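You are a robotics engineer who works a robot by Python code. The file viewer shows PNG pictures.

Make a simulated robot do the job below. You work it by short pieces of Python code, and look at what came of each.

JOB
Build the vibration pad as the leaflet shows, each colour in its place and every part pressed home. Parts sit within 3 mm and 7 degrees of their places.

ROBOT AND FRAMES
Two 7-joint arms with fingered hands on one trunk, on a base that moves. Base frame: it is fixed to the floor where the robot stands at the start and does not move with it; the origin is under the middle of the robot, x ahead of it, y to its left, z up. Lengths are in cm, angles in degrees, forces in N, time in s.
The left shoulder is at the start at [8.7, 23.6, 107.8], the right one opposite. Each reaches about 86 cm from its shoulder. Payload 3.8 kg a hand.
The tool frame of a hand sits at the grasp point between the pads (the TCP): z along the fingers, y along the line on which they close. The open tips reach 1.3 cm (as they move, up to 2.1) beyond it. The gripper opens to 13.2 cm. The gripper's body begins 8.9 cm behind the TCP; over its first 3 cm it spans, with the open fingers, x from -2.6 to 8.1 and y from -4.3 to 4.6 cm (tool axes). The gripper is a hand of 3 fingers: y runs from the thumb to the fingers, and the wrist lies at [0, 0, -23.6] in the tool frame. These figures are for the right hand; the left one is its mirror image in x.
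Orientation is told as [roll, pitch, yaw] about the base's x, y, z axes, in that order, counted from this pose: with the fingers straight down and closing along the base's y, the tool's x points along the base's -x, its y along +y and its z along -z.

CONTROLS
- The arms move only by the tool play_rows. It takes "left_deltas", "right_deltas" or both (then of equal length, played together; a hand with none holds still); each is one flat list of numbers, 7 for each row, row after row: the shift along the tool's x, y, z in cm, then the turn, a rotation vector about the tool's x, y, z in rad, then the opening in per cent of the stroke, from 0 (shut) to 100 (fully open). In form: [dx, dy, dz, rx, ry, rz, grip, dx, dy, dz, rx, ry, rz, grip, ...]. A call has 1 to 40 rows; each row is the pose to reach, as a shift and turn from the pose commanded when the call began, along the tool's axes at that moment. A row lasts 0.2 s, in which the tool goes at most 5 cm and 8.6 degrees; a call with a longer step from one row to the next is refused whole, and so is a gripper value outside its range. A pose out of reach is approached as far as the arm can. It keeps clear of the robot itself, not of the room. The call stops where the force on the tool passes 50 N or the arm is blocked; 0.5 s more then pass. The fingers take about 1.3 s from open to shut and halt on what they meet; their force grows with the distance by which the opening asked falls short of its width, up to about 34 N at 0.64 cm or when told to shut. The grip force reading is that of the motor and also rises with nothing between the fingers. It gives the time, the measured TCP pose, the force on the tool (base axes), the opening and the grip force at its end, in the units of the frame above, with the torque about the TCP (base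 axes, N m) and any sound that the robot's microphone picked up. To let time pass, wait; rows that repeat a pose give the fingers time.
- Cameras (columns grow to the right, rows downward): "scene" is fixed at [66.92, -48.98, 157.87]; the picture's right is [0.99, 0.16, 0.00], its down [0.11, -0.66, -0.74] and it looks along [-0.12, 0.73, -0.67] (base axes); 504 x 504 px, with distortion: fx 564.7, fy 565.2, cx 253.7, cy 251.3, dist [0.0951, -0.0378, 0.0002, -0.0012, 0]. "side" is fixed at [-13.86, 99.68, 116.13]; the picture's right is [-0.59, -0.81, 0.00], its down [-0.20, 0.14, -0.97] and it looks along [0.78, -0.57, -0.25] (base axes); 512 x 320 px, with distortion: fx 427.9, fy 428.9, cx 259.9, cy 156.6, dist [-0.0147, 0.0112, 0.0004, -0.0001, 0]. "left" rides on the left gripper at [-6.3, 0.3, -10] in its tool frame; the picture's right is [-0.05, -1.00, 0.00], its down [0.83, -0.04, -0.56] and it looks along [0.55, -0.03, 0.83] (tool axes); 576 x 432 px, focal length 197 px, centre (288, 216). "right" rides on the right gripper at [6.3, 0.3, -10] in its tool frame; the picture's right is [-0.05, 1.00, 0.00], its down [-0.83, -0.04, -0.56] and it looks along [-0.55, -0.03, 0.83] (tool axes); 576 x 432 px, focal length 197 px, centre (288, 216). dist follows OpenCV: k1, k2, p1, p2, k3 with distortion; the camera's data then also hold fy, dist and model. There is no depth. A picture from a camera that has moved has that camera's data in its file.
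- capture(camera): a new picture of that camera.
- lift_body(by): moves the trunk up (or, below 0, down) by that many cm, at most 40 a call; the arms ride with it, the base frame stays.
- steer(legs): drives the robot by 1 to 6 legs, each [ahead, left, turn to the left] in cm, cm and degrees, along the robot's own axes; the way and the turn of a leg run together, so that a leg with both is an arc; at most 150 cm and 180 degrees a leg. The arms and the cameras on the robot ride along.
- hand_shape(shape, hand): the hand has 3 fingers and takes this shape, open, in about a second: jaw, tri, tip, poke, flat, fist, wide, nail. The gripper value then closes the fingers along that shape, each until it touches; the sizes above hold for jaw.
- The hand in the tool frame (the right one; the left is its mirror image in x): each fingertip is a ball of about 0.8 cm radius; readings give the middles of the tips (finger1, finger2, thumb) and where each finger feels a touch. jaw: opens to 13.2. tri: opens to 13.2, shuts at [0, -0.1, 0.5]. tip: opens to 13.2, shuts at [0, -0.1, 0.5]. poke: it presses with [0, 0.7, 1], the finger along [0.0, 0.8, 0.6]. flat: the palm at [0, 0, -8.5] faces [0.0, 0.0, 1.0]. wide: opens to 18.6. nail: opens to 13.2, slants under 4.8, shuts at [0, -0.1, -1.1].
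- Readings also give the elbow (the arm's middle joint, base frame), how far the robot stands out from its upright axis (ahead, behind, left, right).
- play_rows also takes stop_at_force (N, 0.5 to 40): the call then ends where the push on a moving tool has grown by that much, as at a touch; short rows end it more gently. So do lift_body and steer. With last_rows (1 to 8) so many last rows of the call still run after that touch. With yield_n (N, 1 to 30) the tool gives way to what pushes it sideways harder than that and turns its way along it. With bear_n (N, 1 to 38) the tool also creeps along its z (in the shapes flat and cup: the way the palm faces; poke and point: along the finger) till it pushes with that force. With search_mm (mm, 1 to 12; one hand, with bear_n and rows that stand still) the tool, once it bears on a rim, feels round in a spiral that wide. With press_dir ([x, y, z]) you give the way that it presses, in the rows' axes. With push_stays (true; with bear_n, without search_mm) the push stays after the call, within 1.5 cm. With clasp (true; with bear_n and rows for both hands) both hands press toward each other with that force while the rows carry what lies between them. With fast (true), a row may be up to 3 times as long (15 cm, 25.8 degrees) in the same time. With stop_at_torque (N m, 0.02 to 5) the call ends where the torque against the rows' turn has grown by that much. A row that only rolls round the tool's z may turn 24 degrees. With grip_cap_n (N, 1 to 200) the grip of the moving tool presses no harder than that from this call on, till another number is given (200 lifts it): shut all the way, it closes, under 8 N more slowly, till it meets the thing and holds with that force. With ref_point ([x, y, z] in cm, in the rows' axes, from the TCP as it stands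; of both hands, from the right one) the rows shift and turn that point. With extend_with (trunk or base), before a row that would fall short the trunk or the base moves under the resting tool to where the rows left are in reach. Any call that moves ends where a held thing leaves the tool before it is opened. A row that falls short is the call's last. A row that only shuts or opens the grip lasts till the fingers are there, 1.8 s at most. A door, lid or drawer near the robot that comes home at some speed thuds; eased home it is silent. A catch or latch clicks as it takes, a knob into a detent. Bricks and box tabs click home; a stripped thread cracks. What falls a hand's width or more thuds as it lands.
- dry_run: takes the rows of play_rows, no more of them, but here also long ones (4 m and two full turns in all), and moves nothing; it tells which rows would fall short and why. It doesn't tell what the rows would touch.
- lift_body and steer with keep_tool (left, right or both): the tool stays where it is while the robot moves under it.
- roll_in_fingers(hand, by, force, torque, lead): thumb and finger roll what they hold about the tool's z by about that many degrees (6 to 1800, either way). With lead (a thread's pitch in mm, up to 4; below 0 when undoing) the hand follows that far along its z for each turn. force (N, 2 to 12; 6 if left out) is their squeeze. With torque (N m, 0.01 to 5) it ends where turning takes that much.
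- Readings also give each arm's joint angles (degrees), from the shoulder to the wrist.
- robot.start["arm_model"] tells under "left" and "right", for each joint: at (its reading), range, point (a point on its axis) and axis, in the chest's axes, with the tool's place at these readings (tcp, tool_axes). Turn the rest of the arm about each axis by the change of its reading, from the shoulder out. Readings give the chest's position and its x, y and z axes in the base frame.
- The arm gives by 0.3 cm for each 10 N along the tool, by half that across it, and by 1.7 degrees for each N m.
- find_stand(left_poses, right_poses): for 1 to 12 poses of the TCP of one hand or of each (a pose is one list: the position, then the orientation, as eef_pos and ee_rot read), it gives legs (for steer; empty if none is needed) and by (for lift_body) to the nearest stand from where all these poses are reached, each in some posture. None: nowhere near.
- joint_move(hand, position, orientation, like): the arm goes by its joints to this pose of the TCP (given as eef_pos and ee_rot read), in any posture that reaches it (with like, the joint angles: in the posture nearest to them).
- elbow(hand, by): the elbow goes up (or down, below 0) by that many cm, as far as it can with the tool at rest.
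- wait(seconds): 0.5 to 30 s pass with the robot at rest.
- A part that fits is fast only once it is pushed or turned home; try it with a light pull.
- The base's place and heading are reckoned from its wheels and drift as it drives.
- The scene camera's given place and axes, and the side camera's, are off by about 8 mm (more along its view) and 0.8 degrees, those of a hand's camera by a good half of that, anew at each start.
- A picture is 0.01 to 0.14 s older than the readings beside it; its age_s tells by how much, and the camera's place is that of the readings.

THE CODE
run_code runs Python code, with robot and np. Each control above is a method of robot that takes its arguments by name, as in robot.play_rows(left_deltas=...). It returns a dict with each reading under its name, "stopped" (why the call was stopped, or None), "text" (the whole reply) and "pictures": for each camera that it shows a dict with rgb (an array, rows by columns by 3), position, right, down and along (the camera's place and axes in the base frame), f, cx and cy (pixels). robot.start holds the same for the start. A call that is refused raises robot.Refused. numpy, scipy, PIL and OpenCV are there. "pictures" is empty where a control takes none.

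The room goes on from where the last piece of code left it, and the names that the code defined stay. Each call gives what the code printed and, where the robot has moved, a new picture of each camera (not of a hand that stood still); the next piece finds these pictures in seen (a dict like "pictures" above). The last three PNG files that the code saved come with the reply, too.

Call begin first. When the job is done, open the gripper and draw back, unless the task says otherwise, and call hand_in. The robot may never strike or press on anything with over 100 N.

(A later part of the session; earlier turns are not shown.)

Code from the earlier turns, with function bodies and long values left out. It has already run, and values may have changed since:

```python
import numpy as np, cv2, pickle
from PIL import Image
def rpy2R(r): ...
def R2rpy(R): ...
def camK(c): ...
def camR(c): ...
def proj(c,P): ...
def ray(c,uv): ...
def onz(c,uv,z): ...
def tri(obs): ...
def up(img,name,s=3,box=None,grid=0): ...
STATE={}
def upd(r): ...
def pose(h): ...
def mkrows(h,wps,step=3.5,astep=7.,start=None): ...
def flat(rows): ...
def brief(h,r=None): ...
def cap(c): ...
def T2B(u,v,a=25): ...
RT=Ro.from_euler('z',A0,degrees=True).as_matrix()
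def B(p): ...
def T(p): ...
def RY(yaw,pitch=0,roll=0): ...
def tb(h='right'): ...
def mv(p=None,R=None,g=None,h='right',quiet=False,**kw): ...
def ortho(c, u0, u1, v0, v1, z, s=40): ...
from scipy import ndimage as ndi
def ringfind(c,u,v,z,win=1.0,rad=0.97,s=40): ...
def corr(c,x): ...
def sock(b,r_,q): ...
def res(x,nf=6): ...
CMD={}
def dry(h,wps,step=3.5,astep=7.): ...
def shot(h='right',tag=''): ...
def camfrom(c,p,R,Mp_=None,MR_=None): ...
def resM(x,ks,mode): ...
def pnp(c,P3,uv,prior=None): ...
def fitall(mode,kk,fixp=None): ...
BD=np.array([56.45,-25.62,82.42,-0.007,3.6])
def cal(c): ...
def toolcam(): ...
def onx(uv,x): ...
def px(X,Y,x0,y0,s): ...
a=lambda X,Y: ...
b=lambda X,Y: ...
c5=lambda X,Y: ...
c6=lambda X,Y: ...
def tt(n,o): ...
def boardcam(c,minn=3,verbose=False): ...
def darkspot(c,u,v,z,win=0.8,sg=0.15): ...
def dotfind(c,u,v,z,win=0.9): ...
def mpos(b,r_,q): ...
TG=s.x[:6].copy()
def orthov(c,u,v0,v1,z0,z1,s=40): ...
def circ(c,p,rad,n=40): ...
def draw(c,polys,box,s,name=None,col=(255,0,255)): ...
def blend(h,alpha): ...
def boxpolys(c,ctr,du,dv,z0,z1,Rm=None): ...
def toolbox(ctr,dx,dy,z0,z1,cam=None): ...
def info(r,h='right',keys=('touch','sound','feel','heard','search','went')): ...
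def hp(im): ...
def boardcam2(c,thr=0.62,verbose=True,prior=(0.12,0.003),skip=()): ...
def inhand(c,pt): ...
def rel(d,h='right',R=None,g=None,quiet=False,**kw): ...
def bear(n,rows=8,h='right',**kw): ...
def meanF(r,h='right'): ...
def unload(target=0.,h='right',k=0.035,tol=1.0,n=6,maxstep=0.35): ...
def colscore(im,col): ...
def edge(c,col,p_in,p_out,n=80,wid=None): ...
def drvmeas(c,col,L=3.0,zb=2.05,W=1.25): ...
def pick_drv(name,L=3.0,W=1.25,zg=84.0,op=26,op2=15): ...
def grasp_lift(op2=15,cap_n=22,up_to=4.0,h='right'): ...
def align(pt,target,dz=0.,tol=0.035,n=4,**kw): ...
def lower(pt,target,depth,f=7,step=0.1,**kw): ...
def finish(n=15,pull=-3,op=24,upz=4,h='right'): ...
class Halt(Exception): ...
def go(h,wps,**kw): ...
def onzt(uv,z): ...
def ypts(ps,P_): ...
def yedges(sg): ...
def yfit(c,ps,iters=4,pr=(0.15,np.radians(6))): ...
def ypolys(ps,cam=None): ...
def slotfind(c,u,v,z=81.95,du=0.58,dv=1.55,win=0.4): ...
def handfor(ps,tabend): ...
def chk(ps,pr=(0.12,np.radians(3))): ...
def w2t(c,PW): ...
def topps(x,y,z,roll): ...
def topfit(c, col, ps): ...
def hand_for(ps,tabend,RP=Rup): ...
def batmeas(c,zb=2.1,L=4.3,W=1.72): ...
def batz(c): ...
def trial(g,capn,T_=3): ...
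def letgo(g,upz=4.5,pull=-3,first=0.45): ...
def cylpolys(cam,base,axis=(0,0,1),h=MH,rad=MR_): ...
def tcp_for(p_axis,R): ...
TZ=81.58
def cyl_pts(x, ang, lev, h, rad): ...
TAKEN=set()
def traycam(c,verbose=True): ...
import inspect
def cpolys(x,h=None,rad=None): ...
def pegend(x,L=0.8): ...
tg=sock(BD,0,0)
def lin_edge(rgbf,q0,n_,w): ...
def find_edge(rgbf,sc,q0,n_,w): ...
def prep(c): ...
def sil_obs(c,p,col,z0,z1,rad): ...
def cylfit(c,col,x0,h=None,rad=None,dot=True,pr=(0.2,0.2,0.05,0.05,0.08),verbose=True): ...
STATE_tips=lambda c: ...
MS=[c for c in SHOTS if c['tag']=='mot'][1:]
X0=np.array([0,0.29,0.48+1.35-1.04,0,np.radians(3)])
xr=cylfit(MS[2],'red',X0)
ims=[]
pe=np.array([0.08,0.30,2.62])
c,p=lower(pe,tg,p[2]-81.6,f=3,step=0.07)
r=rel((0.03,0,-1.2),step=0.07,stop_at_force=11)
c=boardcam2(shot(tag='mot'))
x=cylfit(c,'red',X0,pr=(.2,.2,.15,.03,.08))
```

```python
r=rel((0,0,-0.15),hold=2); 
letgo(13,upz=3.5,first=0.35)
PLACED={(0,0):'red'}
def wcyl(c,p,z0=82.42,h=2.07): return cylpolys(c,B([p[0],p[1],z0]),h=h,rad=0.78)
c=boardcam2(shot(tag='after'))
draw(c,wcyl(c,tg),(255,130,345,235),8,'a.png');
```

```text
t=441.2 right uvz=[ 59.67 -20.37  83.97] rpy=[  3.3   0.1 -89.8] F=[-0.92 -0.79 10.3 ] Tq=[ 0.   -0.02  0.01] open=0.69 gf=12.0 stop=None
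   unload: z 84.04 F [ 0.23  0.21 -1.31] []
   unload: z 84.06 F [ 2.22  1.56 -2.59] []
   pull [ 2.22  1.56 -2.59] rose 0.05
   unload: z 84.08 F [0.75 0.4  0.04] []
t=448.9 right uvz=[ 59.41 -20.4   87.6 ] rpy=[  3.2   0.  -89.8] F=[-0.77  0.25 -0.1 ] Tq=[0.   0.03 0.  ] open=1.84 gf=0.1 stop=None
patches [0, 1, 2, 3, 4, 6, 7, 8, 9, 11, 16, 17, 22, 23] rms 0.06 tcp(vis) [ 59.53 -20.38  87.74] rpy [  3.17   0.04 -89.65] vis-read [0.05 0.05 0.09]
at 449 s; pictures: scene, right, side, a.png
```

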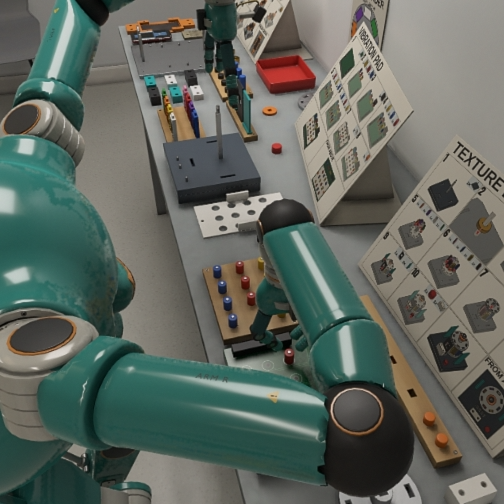

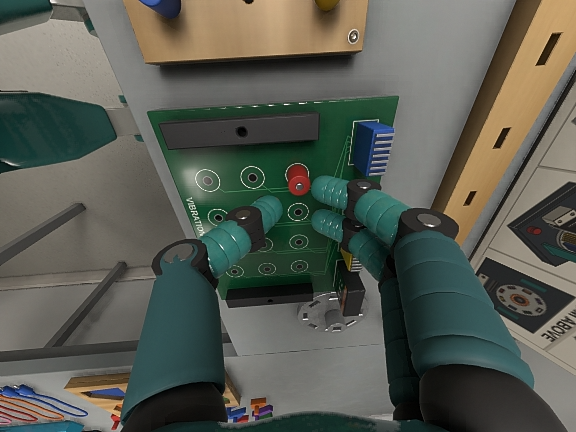

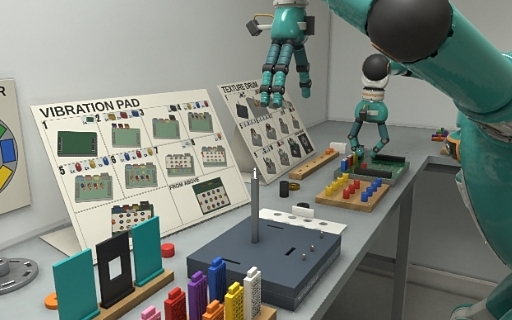

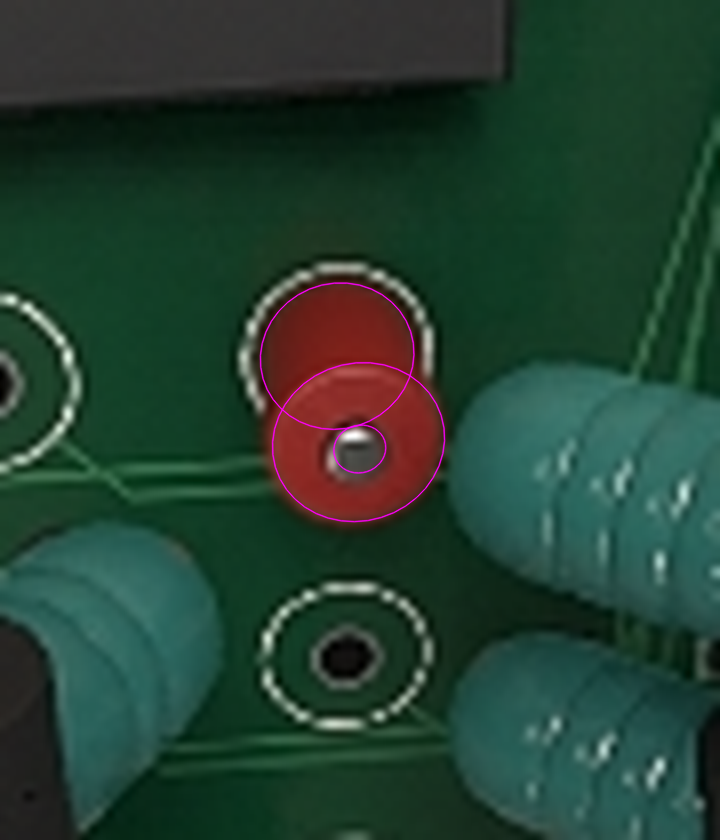

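```python
ROWOF={'yellow':0,'red':1,'blue':2}
def heard(r): return ' '.join(l for l in r['text'].split('\n') if l.startswith('heard'))
def pick_motor(col,q,yaw=-90,capn=9):
    global HELD
    r_=ROWOF[col]; assert (r_,q) not in TAKEN
    mp=mpos(TG,r_,q); R=RY(yaw,0,3)
    z=T(CMD['right'][0])[2]
    if z<87: rel((0,0,87-z),step=1.5,quiet=True)
    mv(tcp_for([mp[0],mp[1],86.8],R),R,15,step=2.5,quiet=True)
    mv(tcp_for([mp[0],mp[1],85.2],R),step=1.0,quiet=True)
    c=cal(shot(tag='mot')); d=dotfind(c,mp[0],mp[1],TG[2]); assert d[1]>0.3
    e=T(onz(c,[d[0]],TG[2])[0])-mp; assert np.abs(e).max()<0.25, e
    r=mv(tcp_for([mp[0]+e[0]/2,mp[1]+e[1]/2,TZ+1.35],R),step=0.6,stop_at_force=3,quiet=True); assert not r['stopped']
    c=cal(shot(tag='mot')); x=cylfit(c,col,X0)
    e=np.array([x[0]-0.02,x[1]-0.29,0]); assert np.abs(e).max()<0.3
    if np.abs(e).max()>0.07:
        rel(RT.T@CMD['right'][1]@e,hold=1,quiet=True); c=cal(shot(tag='mot')); x=cylfit(c,col,X0)
    r=rel((0,0,0),g=0,grip_cap_n=capn,hold=3); print('   ',STATE.get('right_touch'))
    assert all(t is not None for t in STATE['right_touch'])
    c1=cal(shot(tag='mot')); x1=cylfit(c1,col,X0)
    r=rel((0,0,1.3),step=0.4,stop_at_force=5,quiet=True); assert not r['stopped']
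    c2=cal(shot(tag='mot')); x2=cylfit(c2,col,x1,pr=(.2,.2,.03,.015,.05))
    upd(robot.wait(seconds=1)); c3=cal(shot(tag='mot')); x3=cylfit(c3,col,x1,pr=(.2,.2,.03,.015,.05))
    HELD=dict(col=col,x=x3,dot=c3['dot'],yaw=yaw,pics=[c1,c3],src=(r_,q))
    if np.abs(c3['dot']-c2['dot']).max()>0.5 or np.abs(c3['dot']-c1['dot']).max()>2.0:
        rel((0,0,-1.3),step=0.3,stop_at_force=2); raise Halt('motor moves in the grip; lowered again')
    TAKEN.add((r_,q))
def place_motor(r_,q,op=13):
    col,x=HELD['col'],HELD['x']; tg=sock(BD,r_,q); pe=pegend(x)
    R=RY(HELD['yaw'],float(np.clip(np.degrees(x[3]),-2,2))*0,float(np.clip(np.degrees(x[4]),0,5)))
    z=T(CMD['right'][0])[2]; rel((0,0,87.9-z),step=1.5,quiet=True)
    pt=np.array([tg[0],tg[1],82.95])-RT.T@R@pe
    mv((pt[0],pt[1],87.9),R,step=2.0,quiet=True)
    r=mv(pt,step=0.8,stop_at_force=3,quiet=True); assert not r['stopped']
    c=cal(shot(tag='mot')); x2=cylfit(c,col,x,pr=(.2,.2,.02,.008,.03))
    assert np.abs(c['dot']-HELD['dot']).max()<1.2,'motor moved'
    c,p=align(pe,tg,dz=-0.08,tol=0.05,n=3)
    c,p=lower(pe,tg,p[2]-81.7,f=3,step=0.07); HELD['pics'].append(c); HELD['tg']=tg; HELD['pe']=pe
    if p[2]>82.38 or np.abs(p[:2]-tg[:2]).max()>0.12: raise Halt('pin not in the mouth')
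    push_motor(r_,q,p,op)
def push_motor(r_,q,p,op=13):
    col=HELD['col']; tg=sock(BD,r_,q)
    r=rel(((tg[0]-p[0])*.6,(tg[1]-p[1])*.6,-(p[2]-81.62+0.65)),step=0.07,stop_at_force=12); hs=heard(r)
    c=boardcam2(shot(tag='mot'),verbose=False); HELD['pics'].append(c); print('   pin end',inhand(c,HELD['pe']))
    if 'snap' not in hs: raise Halt('no snap')
    letgo(op,upz=3.5,first=0.035*max(STATE['right_ft_force'][2],0)); PLACED[(r_,q)]=col
    c=boardcam2(shot(tag='after'),verbose=False); HELD['pics'].append(c)
    d=dotfind(c,tg[0],tg[1],84.66,win=.75); print('   top offset',T(onz(c,[d[0]],84.66)[0])[:2]-tg[:2])
def showheld(name='a.png'):
    ims=[up(c,None,4,(262,140,342,245)) for c in HELD['pics']]
    if 'tg' in HELD and HELD['pics'][-1]['tag']=='after': c=HELD['pics'][-1]; ims[-1]=draw(c,wcyl(c,HELD['tg']),(262,140,342,245),4)
    Image.fromarray(np.hstack(ims[-4:] if len(ims)>4 else ims)).save(name)
try:
    pick_motor('blue',3); place_motor(0,1)
finally: showheld()
```

```text
blue fit n=64 rms=0.17 mid=[0.11 0.21 0.8 ] tilt=[0.55 2.77] peg=[0.09 0.12] dot=[300.7 213.3]
   blue fit n=64 rms=0.18 mid=[-0.03  0.27  0.8 ] tilt=[0.57 2.78] peg=[-0.04  0.18] dot=[301.9 215.2]
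t=454.4 right uvz=[52.82 -9.92 83.41] rpy=[  3.1   0.  -89.8] F=[0.24 0.99 0.7 ] Tq=[-0.   -0.05 -0.03] open=0.74 gf=9.3 stop=None
    [[0.65, 0.68, 0.52], [-0.64, 0.65, 0.52], [0.04, -0.56, 0.36]]
   blue fit n=48 rms=0.51 mid=[0.04 0.29 0.8 ] tilt=[-0.5   2.23] peg=[0.06 0.22] dot=[302.  214.1]
   blue fit n=49 rms=0.55 mid=[0.06 0.29 0.8 ] tilt=[-1.55  2.35] peg=[0.11 0.21] dot=[301.9 214.2]
   blue fit n=49 rms=0.56 mid=[0.07 0.29 0.8 ] tilt=[-1.67  2.2 ] peg=[0.12 0.22] dot=[301.9 214.1]
   blue fit n=50 rms=0.71 mid=[0.07 0.29 0.79] tilt=[-1.94  2.89] peg=[0.13 0.2 ] dot=[302.  214.1]
patches [1, 3, 4, 5, 7, 8, 9, 12, 16, 17, 18, 20, 23] rms 0.09 tcp(vis) [ 59.74 -23.94  85.69] rpy [  2.29  -0.14 -90.12] vis-read [0.01 0.07 0.09]
   at [ 60.07 -23.82  83.06] err [-0.01 -0.02]
t=464.4 right uvz=[ 59.76 -24.04  84.86] rpy=[  2.2  -0.1 -90.3] F=[0.58 0.06 0.3 ] Tq=[ 0.04  0.01 -0.01] open=0.64 gf=9.3 stop=stopped in row 15 (right hand): the force on the tool changed by as much as was asked; the commanded pose now lies on the row's line, as far along as the tool got
   now [ 60.06 -23.79  82.27] err [ 0.   -0.05]
   >> ['heard: snap']
t=468.5 right uvz=[ 59.78 -23.84  84.06] rpy=[  2.6   0.1 -90.3] F=[0.51 0.86 9.8 ] Tq=[ 0.03 -0.04  0.01] open=0.85 gf=9.0 stop=None
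   pin end [ 60.09 -23.76  81.4 ]
   unload: z 84.2 F [ 1.21  2.43 -1.3 ] []
   unload: z 83.98 F [ 0.92  2.59 -2.05] []
   pull [ 0.92  2.59 -2.05] rose -0.17
   unload: z 83.96 F [ 1.15  2.27 -0.35] []
t=476.1 right uvz=[ 59.56 -24.01  87.5 ] rpy=[  2.3  -0.1 -90.2] F=[0.53 0.19 0.8 ] Tq=[ 0.01 -0.02  0.  ] open=1.63 gf=0.0 stop=None
   top offset [ 0.   -0.02]
at 476 s; pictures: scene, right, side, a.png
```

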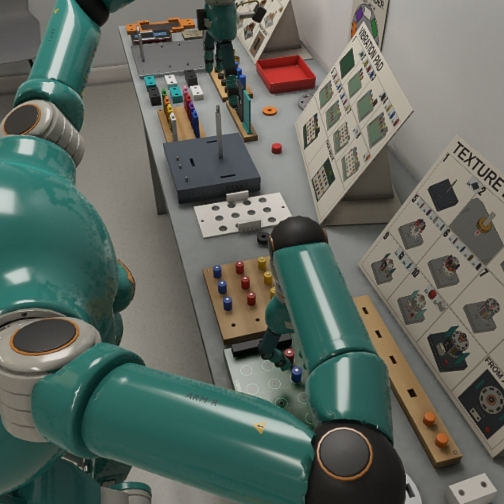

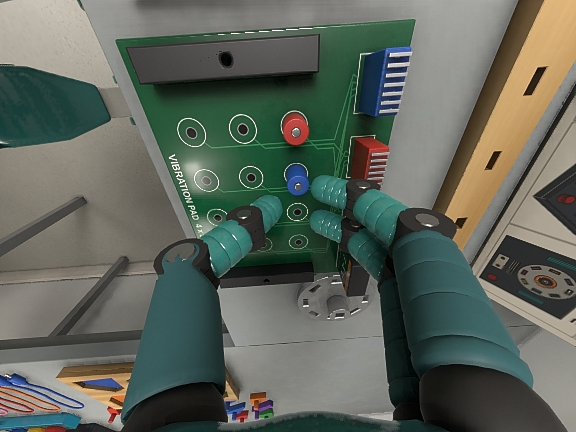

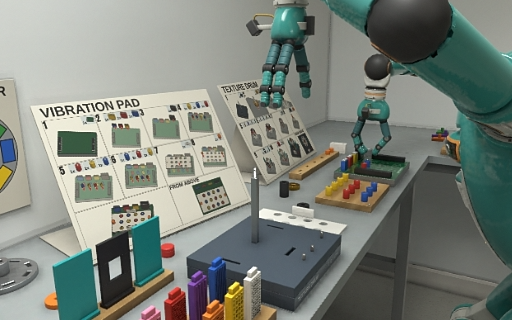

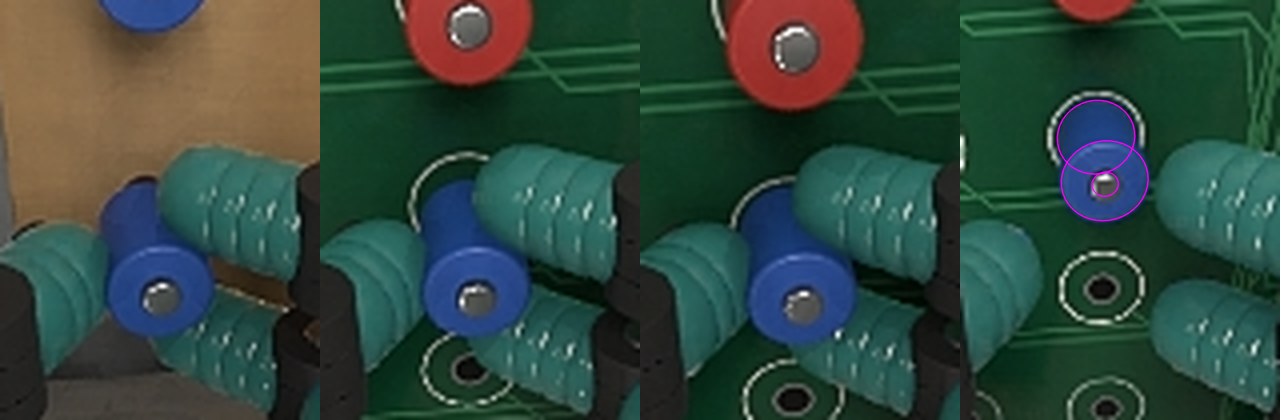

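```python
try:
    pick_motor('yellow',3); place_motor(0,2)
finally: showheld()
```

```text
yellow fit n=64 rms=0.21 mid=[-0.06  0.36  0.8 ] tilt=[1.23 2.88] peg=[-0.1   0.27] dot=[303.4 215.3]
   yellow fit n=64 rms=0.25 mid=[-0.06  0.28  0.8 ] tilt=[1.33 2.71] peg=[-0.1   0.19] dot=[301.7 215.2]
t=482.2 right uvz=[ 61.88 -10.01  83.42] rpy=[  3.3   0.4 -89.8] F=[ 0.22  0.23 -0.2 ] Tq=[-0.    0.01  0.02] open=0.53 gf=8.6 stop=None
    [[0.6, 0.72, 0.5], [-0.63, 0.8, 0.48], [0.02, -0.47, 0.52]]
   yellow fit n=49 rms=0.69 mid=[-0.09  0.38  0.78] tilt=[-3.43  1.96] peg=[0.02 0.32] dot=[303.4 216.9]
   yellow fit n=50 rms=0.60 mid=[-0.09  0.37  0.77] tilt=[-3.81  2.4 ] peg=[0.03 0.29] dot=[303.4 216.9]
   yellow fit n=49 rms=0.56 mid=[-0.09  0.38  0.78] tilt=[-3.5   1.94] peg=[0.03 0.32] dot=[303.5 216.5]
   yellow fit n=49 rms=0.68 mid=[-0.08  0.38  0.77] tilt=[-3.65  2.34] peg=[0.03 0.3 ] dot=[303.5 216.6]
patches [4, 5, 6, 8, 9, 10, 13, 16, 17, 18, 19, 20, 21] rms 0.07 tcp(vis) [ 59.52 -27.39  85.61] rpy [  1.75   0.09 -90.09] vis-read [-0.03 -0.04  0.03]
   at [ 59.92 -27.36  83.  ] err [ 0.12 -0.08]
   at [ 60.13 -27.42  82.91] err [-0.09 -0.02]
   at [ 59.99 -27.48  82.9 ] err [0.05 0.04]
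t=493.3 right uvz=[ 59.66 -27.58  84.77] rpy=[  1.8   0.  -90.2] F=[ 0.33  1.17 -0.3 ] Tq=[ 0.02 -0.02 -0.03] open=0.54 gf=8.6 stop=stopped in row 12 (right hand): the force on the tool changed by as much as was asked; the commanded pose now lies on the row's line, as far along as the tool got
   now [ 60.08 -27.44  82.27] err [-0.04 -0.01]
   >> ['heard: snap']
t=497.4 right uvz=[ 59.71 -27.38  83.97] rpy=[  2.    0.2 -90.2] F=[-0.24  2.32 11.1 ] Tq=[ 0.02 -0.04  0.01] open=0.51 gf=8.7 stop=None
   pin end [ 60.09 -27.37  81.45]
   unload: z 84.3 F [1.75 2.75 0.21] []
   unload: z 83.94 F [ 1.5   2.9  -2.09] []
   pull [ 1.5   2.9  -2.09] rose -0.31
   unload: z 83.94 F [ 1.2   2.86 -1.75] []
   unload: z 83.96 F [ 0.83  2.59 -1.76] []
   unload: z 83.95 F [ 0.62  2.38 -0.13] []
t=507.4 right uvz=[ 59.56 -27.43  87.66] rpy=[  1.9   0.1 -90.2] F=[-0.12 -0.5  -0.8 ] Tq=[ 0.01  0.   -0.03] open=1.56 gf=0.1 stop=None
   top offset [-0.02 -0.1 ]
at 507 s; pictures: scene, right, side, a.png
```

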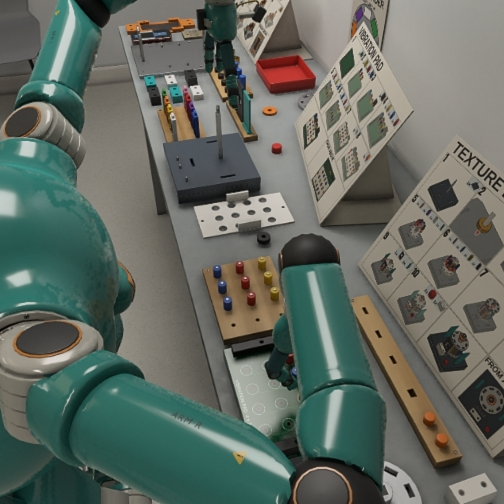

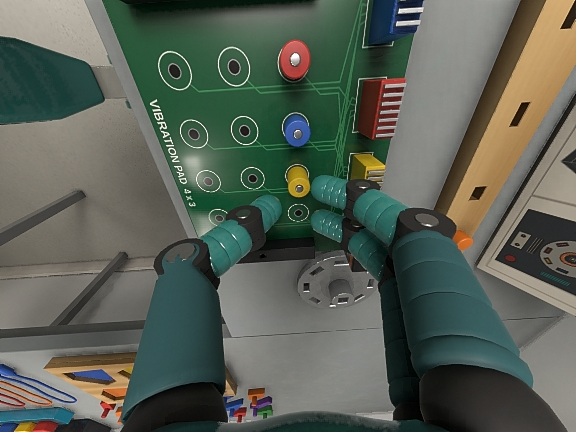

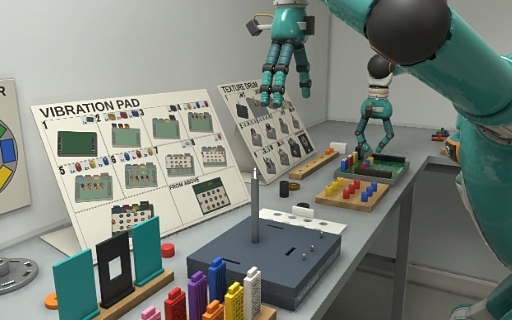

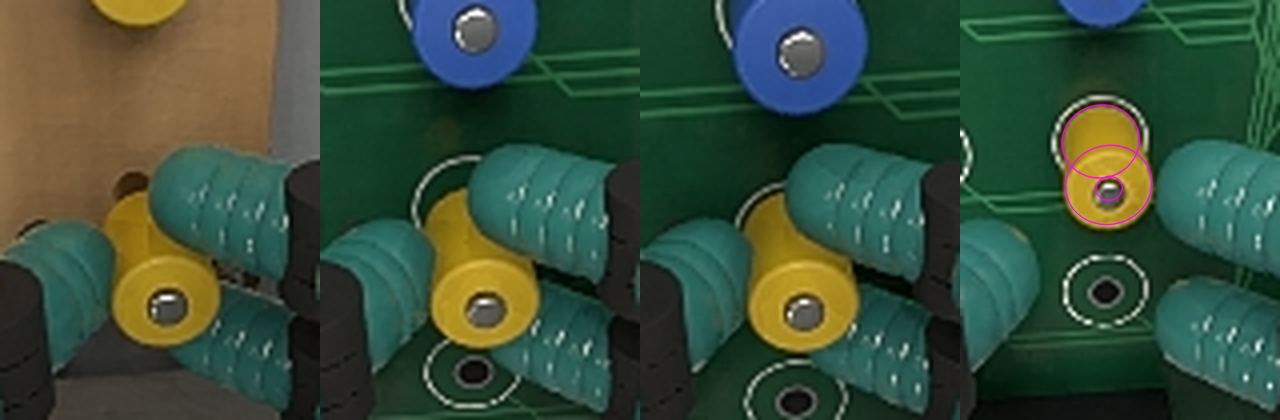

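```python
def place_motor(r_,q,op=13):
    col,x=HELD['col'],HELD['x'].copy(); tg=sock(BD,r_,q); x[3]+=np.radians(1.2); x[0]-=0.015; pe=pegend(x)
    R=RY(HELD['yaw'],float(np.clip(np.degrees(x[3]),-4,4)),float(np.clip(np.degrees(x[4]),0,5)))
    z=T(CMD['right'][0])[2]; rel((0,0,87.9-z),step=1.5,quiet=True)
    pt=np.array([tg[0],tg[1],82.95])-RT.T@R@pe
    mv((pt[0],pt[1],87.9),R,step=2.0,quiet=True)
    r=mv(pt,step=0.8,stop_at_force=3,quiet=True); assert not r['stopped']
    c=cal(shot(tag='mot')); x2=cylfit(c,col,HELD['x'],pr=(.2,.2,.02,.008,.03))
    assert np.abs(c['dot']-HELD['dot']).max()<1.2,'motor moved'
    c,p=align(pe,tg,dz=-0.08,tol=0.06,n=3)
    c,p=lower(pe,tg,p[2]-81.7,f=3,step=0.07); HELD['pics'].append(c); HELD['tg']=tg; HELD['pe']=pe
    if p[2]>82.38 or np.abs(p[:2]-tg[:2]).max()>0.12: raise Halt('pin not in the mouth')
    push_motor(r_,q,p,op)
def align(pt,target,dz=0.,tol=0.035,n=4,gain=0.7,**kw):
    for i in range(n):
        c=boardcam2(shot(tag='over'),verbose=(i==0),**kw); p=inhand(c,pt); e=np.array(target[:2])-p[:2]; print('   at',p,'err',e)
        if np.abs(e).max()<tol: break
        if i<n-1: rel((gain*e[0],gain*e[1],dz),quiet=True,hold=1)
    return c,p
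rel((0,0,1.5),quiet=True)
mv((56,-18,89),RY(-150,0,3),quiet=True); print(STATE['right_joint angles'])
try:
    pick_motor('blue',2,yaw=-150); place_motor(0,3)
finally: showheld()
```

```text
[120.2, 58.8, -74.5, 130.4, 100.7, -89.5, 158.5]
   blue fit n=63 rms=0.33 mid=[-0.02  0.27  0.78] tilt=[1.   2.69] peg=[-0.05  0.18] dot=[302.1 215.1]
t=515.4 right uvz=[53.32 -5.48 83.26] rpy=[   2.8    0.  -149.9] F=[ 0.31 -0.04 -0.9 ] Tq=[-0.02  0.01 -0.01] open=0.5 gf=8.8 stop=None
    [[0.61, 0.86, 0.5], [-0.76, 0.93, 0.49], [0.05, -0.46, 0.34]]
   blue fit n=49 rms=0.69 mid=[-0.12  0.42  0.81] tilt=[-2.82  1.47] peg=[-0.03  0.38] dot=[304.6 216.9]
   blue fit n=49 rms=0.83 mid=[-0.11  0.43  0.81] tilt=[-3.19  1.83] peg=[-0.01  0.37] dot=[304.7 216.9]
   blue fit n=49 rms=0.81 mid=[-0.12  0.43  0.81] tilt=[-3.2   1.78] peg=[-0.01  0.37] dot=[304.7 216.9]
   blue fit n=48 rms=0.63 mid=[-0.11  0.41  0.82] tilt=[-3.23  1.36] peg=[-0.    0.37] dot=[303.9 216.8]
patches [4, 5, 6, 8, 9, 16, 20, 21, 22, 23] rms 0.05 tcp(vis) [ 59.98 -30.51  85.68] rpy [   2.14   -2.07 -149.69] vis-read [0.02 0.03 0.04]
   at [ 60.08 -31.    83.04] err [-0.06 -0.04]
   at [ 60.08 -30.98  83.05] err [-0.06 -0.06]
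   at [ 60.05 -31.08  82.94] err [-0.03  0.04]
t=527.0 right uvz=[ 59.79 -30.57  84.77] rpy=[   2.2   -1.9 -149.8] F=[ 1.56 -1.39 -0.2 ] Tq=[-0.03 -0.05  0.02] open=0.6 gf=8.3 stop=stopped in row 13 (right hand): the force on the tool changed by as much as was asked; the commanded pose now lies on the row's line, as far along as the tool got
   now [ 60.05 -31.1   82.2 ] err [-0.03  0.06]
   >> ['heard: snap']
t=530.8 right uvz=[ 59.88 -30.48  84.07] rpy=[   2.2   -1.9 -149.8] F=[ 0.2  -0.76  8.3 ] Tq=[-0.06 -0.02  0.02] open=0.67 gf=8.6 stop=None
   pin end [ 60.05 -31.03  81.39]
   unload: z 84.04 F [ 0.09 -0.03 -1.58] []
   unload: z 84.05 F [ 1.73 -0.45 -2.83] []
   pull [ 1.73 -0.45 -2.83] rose -0.07
   unload: z 84.03 F [ 0.85 -0.59 -0.62] []
t=538.7 right uvz=[ 59.84 -30.57  87.63] rpy=[   2.    -2.  -149.8] F=[-0.11 -0.94 -1.4 ] Tq=[ 0.01 -0.    0.02] open=1.67 gf=0.0 stop=None
   top offset [-0.07  0.05]
at 539 s; pictures: scene, right, side, a.png
```

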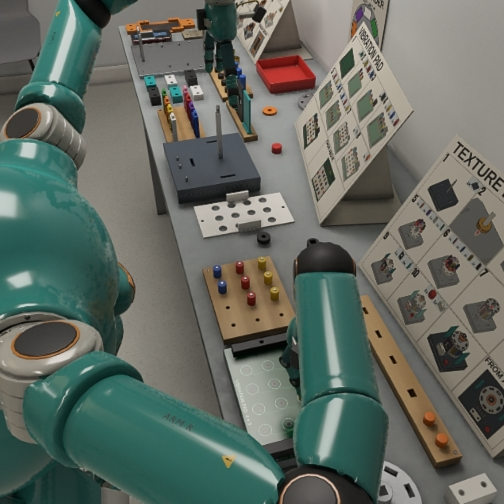

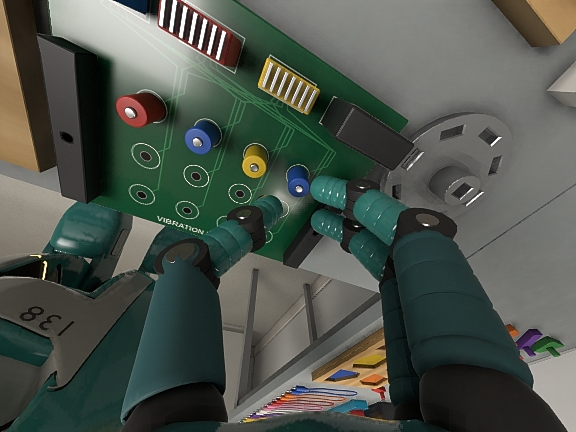

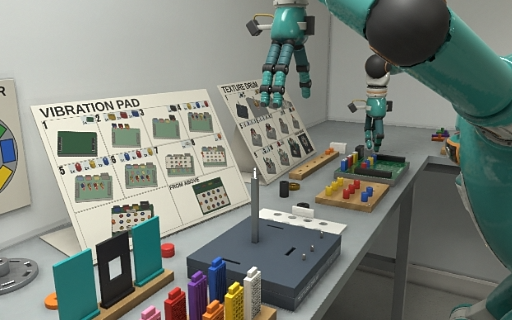

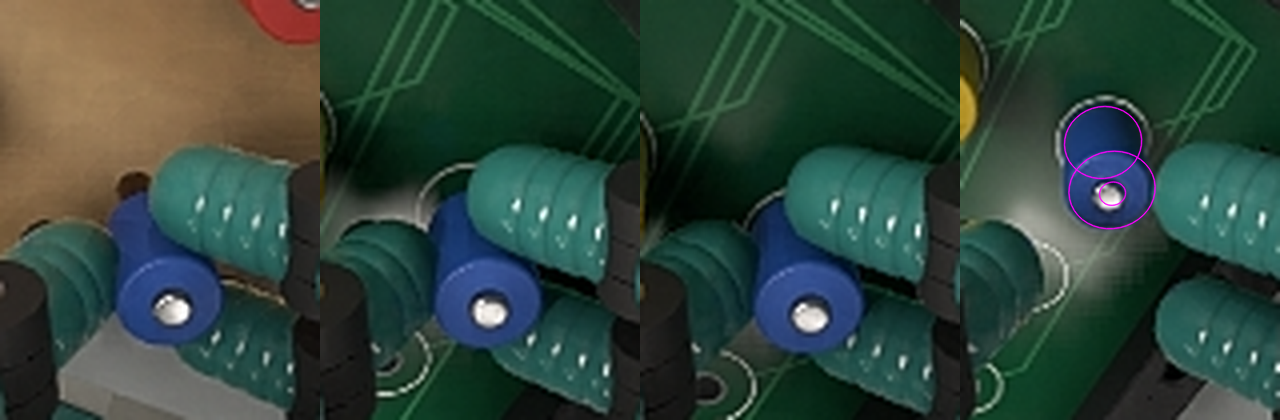

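```python
src=inspect.getsource(pick_motor) if False else None
X0=np.array([0.04,0.29,0.79,0,np.radians(3)]); MG=np.array([0.04,0.3,0.48])
def pick_motor(col,q,yaw=-90,capn=8.5):
    global HELD
    r_=ROWOF[col]; assert (r_,q) not in TAKEN
    mp=mpos(TG,r_,q); R=RY(yaw,0,3)
    z=T(CMD['right'][0])[2]
    if z<87: rel((0,0,87-z),step=1.5,quiet=True)
    mv(tcp_for([mp[0],mp[1],86.8],R),R,15,step=2.5,quiet=True)
    mv(tcp_for([mp[0],mp[1],85.2],R),step=1.0,quiet=True)
    c=cal(shot(tag='mot')); d=dotfind(c,mp[0],mp[1],TG[2]); assert d[1]>0.3
    e=T(onz(c,[d[0]],TG[2])[0])-mp; assert np.abs(e).max()<0.25, e
    r=mv(tcp_for([mp[0]+e[0]/2,mp[1]+e[1]/2,TZ+1.35],R),step=0.6,stop_at_force=3,quiet=True); assert not r['stopped']
    for i in range(3):
        c=cal(shot(tag='mot')); x=cylfit(c,col,X0,verbose=False)
        e=np.array([x[0]-0.04,x[1]-0.29,0]); assert np.abs(e).max()<0.3
        if (abs(e[0])<0.045 and abs(e[1])<0.08) or i==2: break
        rel(RT.T@CMD['right'][1]@(0.75*e),hold=1,quiet=True)
    print('   before grip',x[:3])
    r=rel((0,0,0),g=0,grip_cap_n=capn,hold=3); print('   ',STATE.get('right_touch'))
    assert all(t is not None for t in STATE['right_touch'])
    c1=cal(shot(tag='mot')); x1=cylfit(c1,col,X0)
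    r=rel((0,0,1.3),step=0.4,stop_at_force=5,quiet=True); assert not r['stopped']
    c2=cal(shot(tag='mot')); x2=cylfit(c2,col,x1,pr=(.2,.2,.03,.015,.05),verbose=False)
    upd(robot.wait(seconds=1)); c3=cal(shot(tag='mot')); x3=cylfit(c3,col,x1,pr=(.2,.2,.03,.015,.05))
    HELD=dict(col=col,x=x3,dot=c3['dot'],yaw=yaw,pics=[c1,c3],src=(r_,q))
    if np.abs(c3['dot']-c2['dot']).max()>0.6 or np.abs(c3['dot']-c1['dot']).max()>2.0:
        rel((0,0,-1.3),step=0.3,stop_at_force=2); raise Halt('motor moves in the grip; lowered again')
    TAKEN.add((r_,q))
mv((57,-22,88.5),RY(-90,0,3),quiet=True)
try:
    pick_motor('blue',1); place_motor(1,0)
finally: showheld()
```

```text
before grip [0.05 0.28 0.82]
t=547.1 right uvz=[53.09 -1.48 83.47] rpy=[  2.8   0.1 -90.1] F=[0.73 1.09 0.5 ] Tq=[-0.    0.01 -0.01] open=0.75 gf=9.0 stop=None
    [[0.63, 0.92, 0.53], [-0.68, 0.87, 0.47], [-0.03, -0.39, 0.35]]
   blue fit n=50 rms=0.58 mid=[-0.02  0.43  0.83] tilt=[-1.1   3.61] peg=[0.01 0.31] dot=[305.  214.9]
   blue fit n=49 rms=0.54 mid=[-0.02  0.43  0.84] tilt=[-1.5   3.05] peg=[0.03 0.33] dot=[304.6 214.8]
stopped in row 4 (right hand): the held thing left the tool; the commanded pose is now the measured one
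t=551.3 right uvz=[53.66 -5.18 87.77] rpy=[  2.8   0.  -90.1] F=[0.17 0.36 0.4 ] Tq=[-0.    0.02  0.  ] open=0.02 gf=6.4 stop=stopped in row 4 (right hand): the held thing left the tool; the commanded pose is now the measured one
Traceback (most recent call last):
  File "code94", line 33, in <module>
    pick_motor('blue',1); place_motor(1,0)
                          ~~~~~~~~~~~^^^^^
  File "code93", line 7, in place_motor
    mv((pt[0],pt[1],87.9),R,step=2.0,quiet=True)
    ~~^^^^^^^^^^^^^^^^^^^^^^^^^^^^^^^^^^^^^^^^^^
  File "code40", line 9, in go
    print(r['stopped']); tb(h); raise Halt(r['stopped'])
                                ^^^^^^^^^^^^^^^^^^^^^^^^
Halt: stopped in row 4 (right hand): the held thing left the tool; the commanded pose is now the measured one
at 551 s; pictures: scene, right, side, a.png
```

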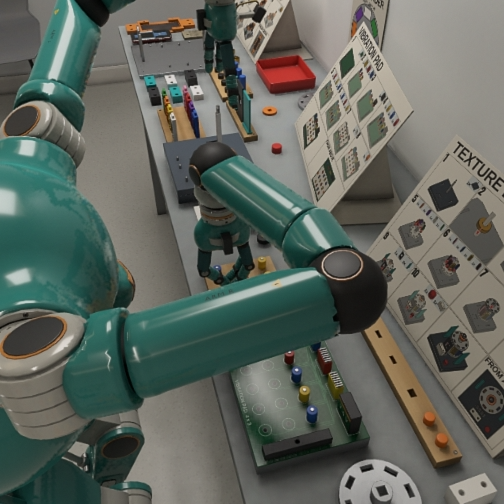

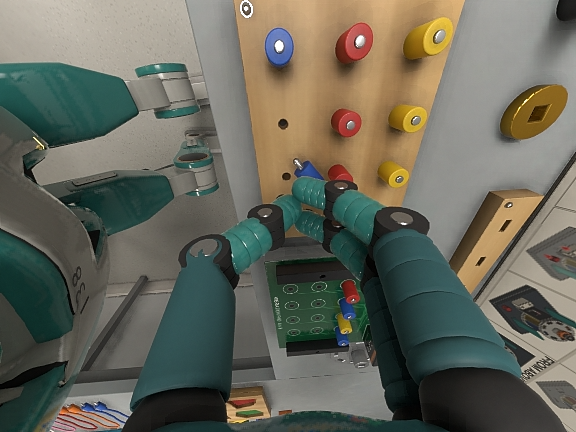

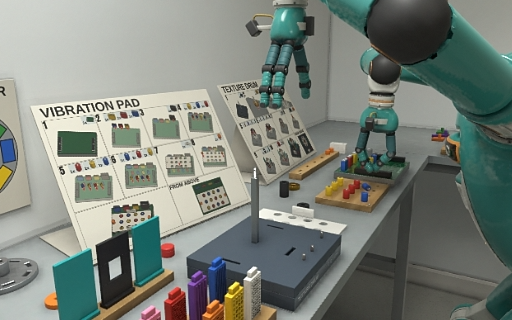

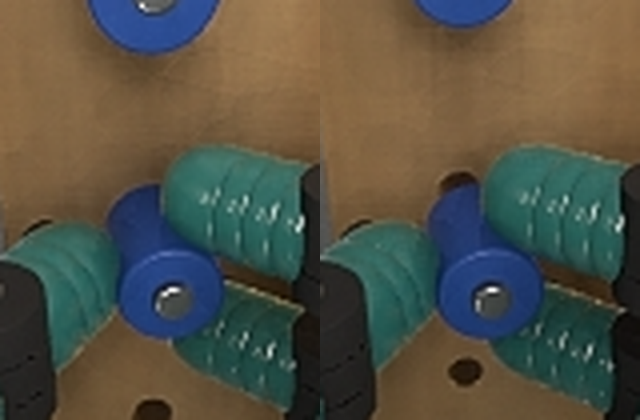

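```python
rel((0,0,2.5),step=1.2,g=40)
mv((55,-8,91),RY(-90)); F1=traycam(shot(tag='fallen'))
mv((58,-5.5,91),RY(0)); F2=traycam(shot(tag='fallen'))
Image.fromarray(np.hstack([ortho(c,50,60,-11,-1,82.38,65) for c in (F1,F2)])).save('a.png')
```

```text
t=552.5 right uvz=[53.61 -5.26 90.56] rpy=[  2.8   0.1 -90. ] F=[-0.35 -0.28 -0.2 ] Tq=[ 0.   -0.01 -0.01] open=5.34 gf=0.2 stop=None
t=553.2 right uvz=[55.07 -8.05 91.15] rpy=[  0.2   0.5 -90.1] F=[-0.62 -0.37 -0.5 ] Tq=[ 0.02 -0.01 -0.01] open=5.31 gf=0.1 stop=None
dots 4 rms 0.09 tcp [55.08 -8.1  91.24] vis-read [-0.05 -0.02  0.06]
t=556.2 right uvz=[58.   -5.61 91.21] rpy=[-0.2 -0.3  0.2] F=[-0.19  0.53 -0.2 ] Tq=[-0.    0.01 -0.02] open=5.31 gf=0.0 stop=None
dots 6 rms 0.06 tcp [58.04 -5.57 91.21] vis-read [ 0.03 -0.03 -0.02]
at 556 s; pictures: scene, right, side, a.png
```

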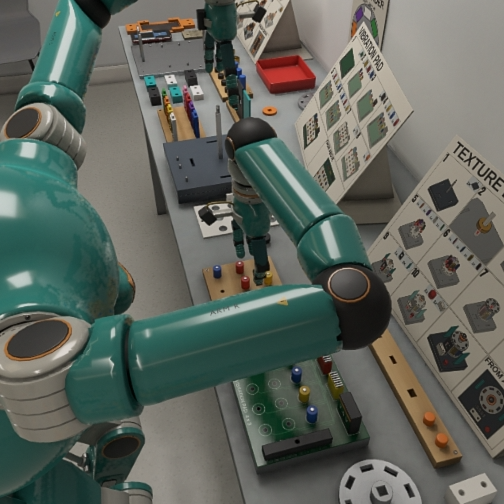

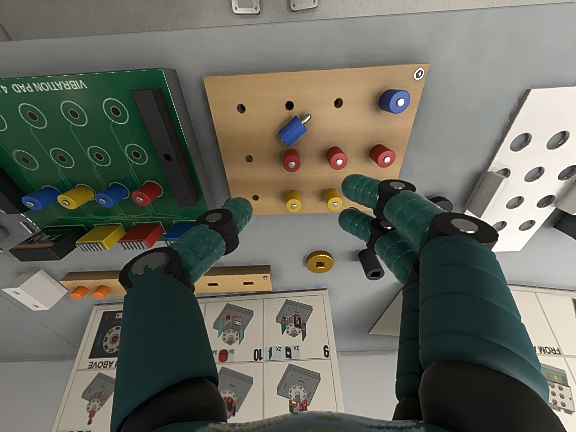

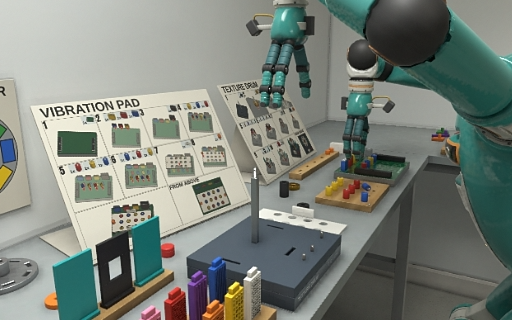

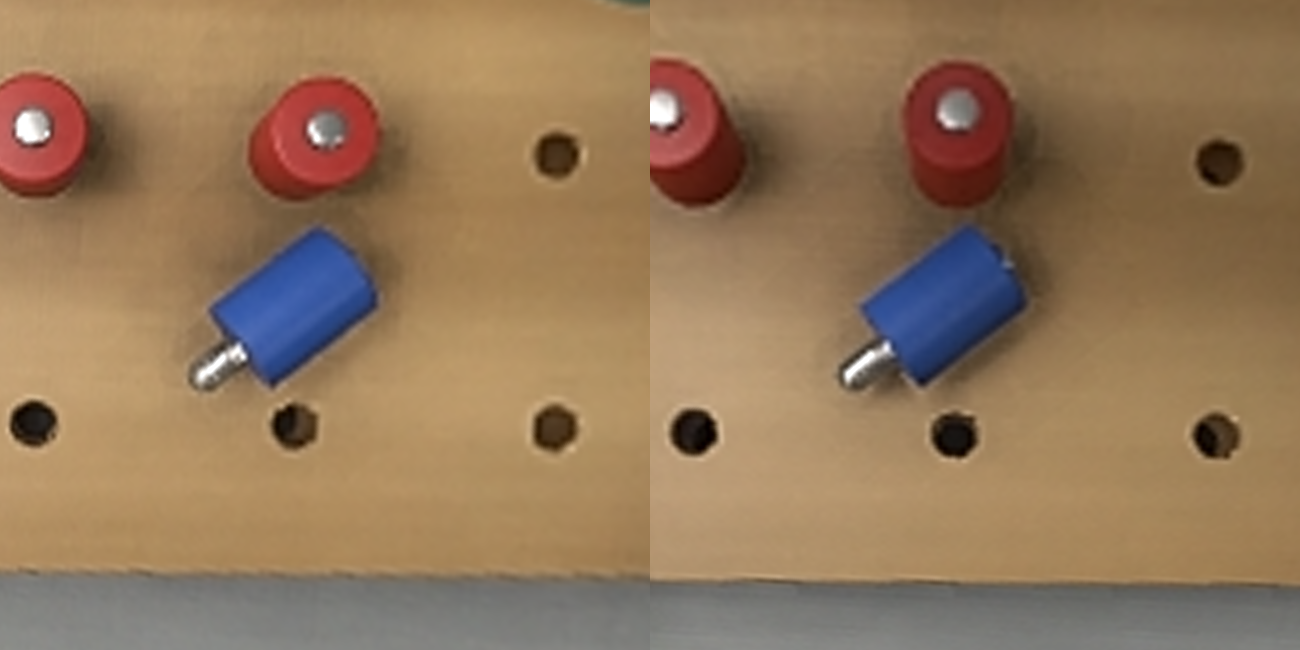

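```python
import inspect
cs=robot.capture(camera='scene')['pictures']['scene']; cr=robot.capture(camera='right')['pictures']['right']
Image.fromarray(cs['rgb']).resize((1008,1008),Image.LANCZOS).save('a.png')
Image.fromarray(cr['rgb']).resize((1152,864),Image.LANCZOS).save('b.png')
```

```text
at 556 s; pictures: a.png, b.png
```

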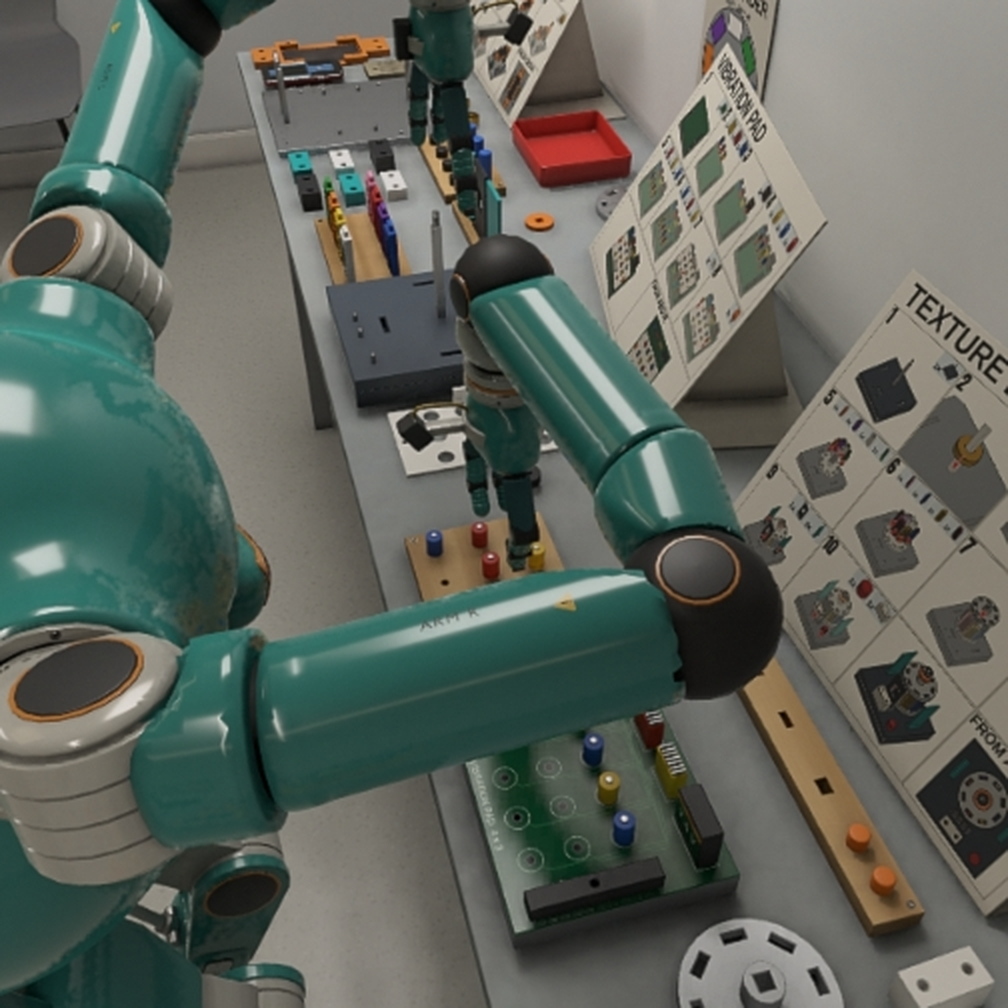

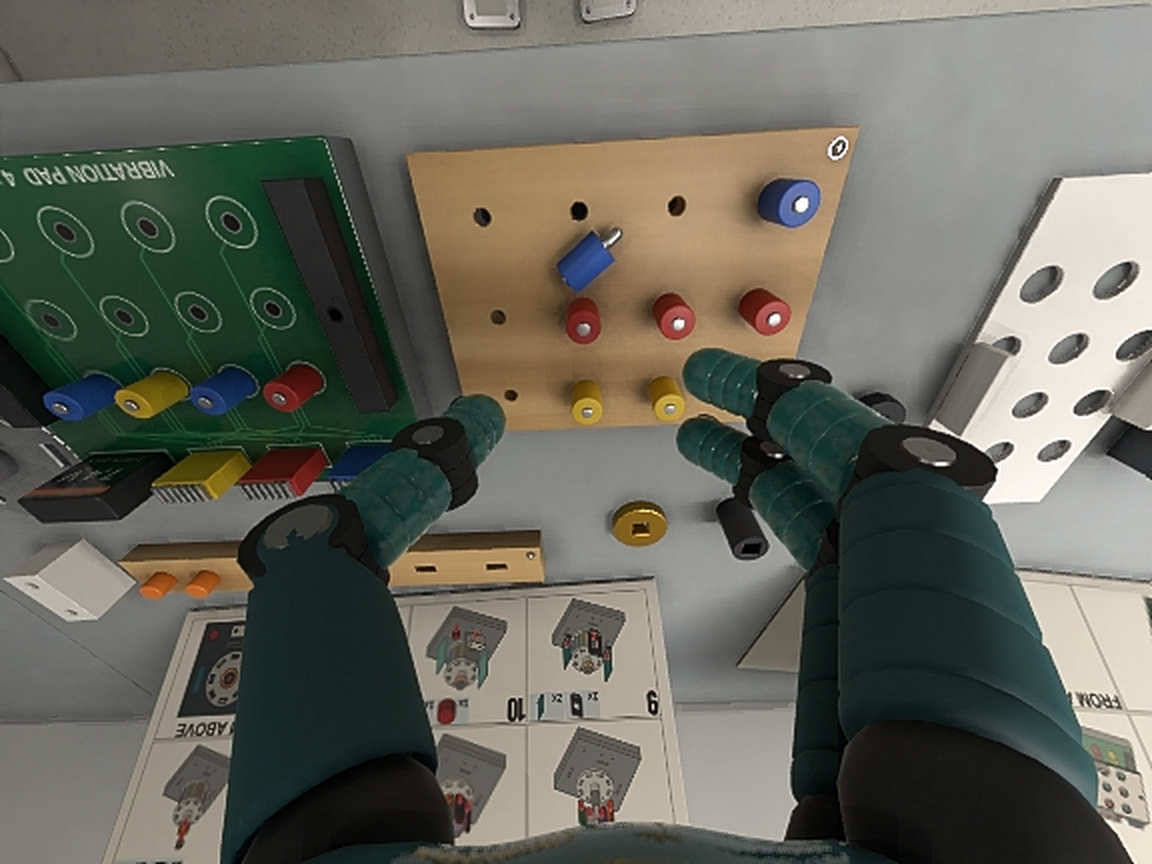

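```python
def dotpx(c,q0):
    g=c['rgb'].astype(np.float32); sat=(g.max(2)-g.min(2))/(g.max(2)+5); q0=np.array(q0,float)
    for k in range(5):
        yy,xx=np.mgrid[-7:7.1:.5,-7:7.1:.5]; sv=ndi.map_coordinates(sat,[q0[1]+yy,q0[0]+xx],order=1); ww=np.clip(0.45-sv,0,0.15)*(np.hypot(xx,yy)<6.5)
        if ww.sum()<3: return None
        q0=q0+np.array([(ww*xx).sum(),(ww*yy).sum()])/ww.sum()
    return q0
def watch(q0,n=4,dt=0.5):
    out=[]
    for i in range(n):
        if i: upd(robot.wait(seconds=dt))
        c=shot(tag='w'); out.append(dotpx(c,q0))
    out=np.array(out); print('   dot',np.round(out.mean(0),2),'range',np.round(np.ptp(out,axis=0),2),'grip',STATE['right_finger_force'],'open',STATE['right_opening'] if 'right_opening' in STATE else ''); return out
def grip_motor(col,q,yaw=-90,capn=5.5,op=15):
    global HELD
    r_=ROWOF[col]; assert (r_,q) not in TAKEN
    mp=mpos(TG,r_,q); R=RY(yaw,0,3)
    z=T(CMD['right'][0])[2]
    if z<87: rel((0,0,87-z),step=1.5,quiet=True)
    mv(tcp_for([mp[0],mp[1],86.8],R),R,op,step=2.5,quiet=True)
    mv(tcp_for([mp[0],mp[1],85.2],R),step=1.0,quiet=True)
    c=cal(shot(tag='mot')); d=dotfind(c,mp[0],mp[1],TG[2]); assert d[1]>0.3
    e=T(onz(c,[d[0]],TG[2])[0])-mp; assert np.abs(e).max()<0.25, e
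    r=mv(tcp_for([mp[0]+e[0]/2,mp[1]+e[1]/2,TZ+1.35],R),step=0.6,stop_at_force=3,quiet=True); assert not r['stopped']
    for i in range(3):
        c=cal(shot(tag='mot')); x=cylfit(c,col,X0,verbose=False)
        e=np.array([x[0]-0.04,x[1]-0.29,0]); assert np.abs(e).max()<0.3
        if (abs(e[0])<0.045 and abs(e[1])<0.08) or i==2: break
        rel(RT.T@CMD['right'][1]@(0.75*e),hold=1,quiet=True)
    print('   before grip',x[:3])
    r=rel((0,0,0),g=0,grip_cap_n=capn,hold=5); print('   ',STATE.get('right_touch'))
    c1=cal(shot(tag='mot')); x1=cylfit(c1,col,X0)
    HELD=dict(col=col,x=x1,dot=c1['dot'],yaw=yaw,pics=[c1],src=(r_,q))
grip_motor('blue',0)
print({k:v for k,v in STATE.items() if k.startswith('right')})
watch(HELD['dot'])
rel((0,0,0.4),step=0.2,stop_at_force=5); watch(HELD['dot'],6)
HELD['pics'].append(cal(shot(tag='mot'))); showheld()
```

```text
before grip [0.02 0.28 0.81]
t=563.2 right uvz=[53.09  2.59 83.6 ] rpy=[  2.7   0.2 -90.1] F=[-0.4  -0.15  0.3 ] Tq=[0.02 0.01 0.02] open=0.62 gf=5.2 stop=None
    [[0.57, 0.8, 0.48], [-0.69, 0.71, 0.54], [0.0, -0.46, 0.45]]
   blue fit n=48 rms=0.58 mid=[-0.03  0.3   0.82] tilt=[-0.3   3.28] peg=[-0.02  0.2 ] dot=[302.3 215. ]
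{'right_eef_pos': [47.02, 24.78, 83.6], 'right_ee_rot': [2.7, 0.2, -65.1], 'right_ft_force': [-0.3, -0.3, 0.3], 'right_wrist_torque': [0.01, 0.02, 0.02], 'right_opening': 0.62, 'right_finger_force': 5.2, 'right_shape': 'jaw', 'right_fingertips': [[1.17, 1.08, 0.47], [-1.24, 1.12, 0.62], [-0.01, -1.21, 0.43]], 'right_joint angles': [121.5, 20.3, -78.2, 106.1, 89.8, -86.8, 112.0], 'right_elbow': [65.53, 1.78, 108.94], "right joints allow a turn about the tool's z of": [60.0, -280.0], 'right_mean force': [0.05, -0.07, -0.05], 'right_touch': [[0.57, 0.8, 0.48], [-0.69, 0.71, 0.54], [0.0, -0.46, 0.45]]}
   dot [302.34 214.97] range [0.02 0.02] grip 5.6 open 0.62
t=565.6 right uvz=[53.05  2.68 83.83] rpy=[  2.7   0.2 -90.1] F=[ 1.09  0.92 -0.7 ] Tq=[ 0.   -0.01  0.01] open=0.6 gf=6.0 stop=None
   dot [302.33 214.97] range [0.01 0.02] grip 5.6 open 0.6
at 568 s; pictures: scene, right, side, a.png
```

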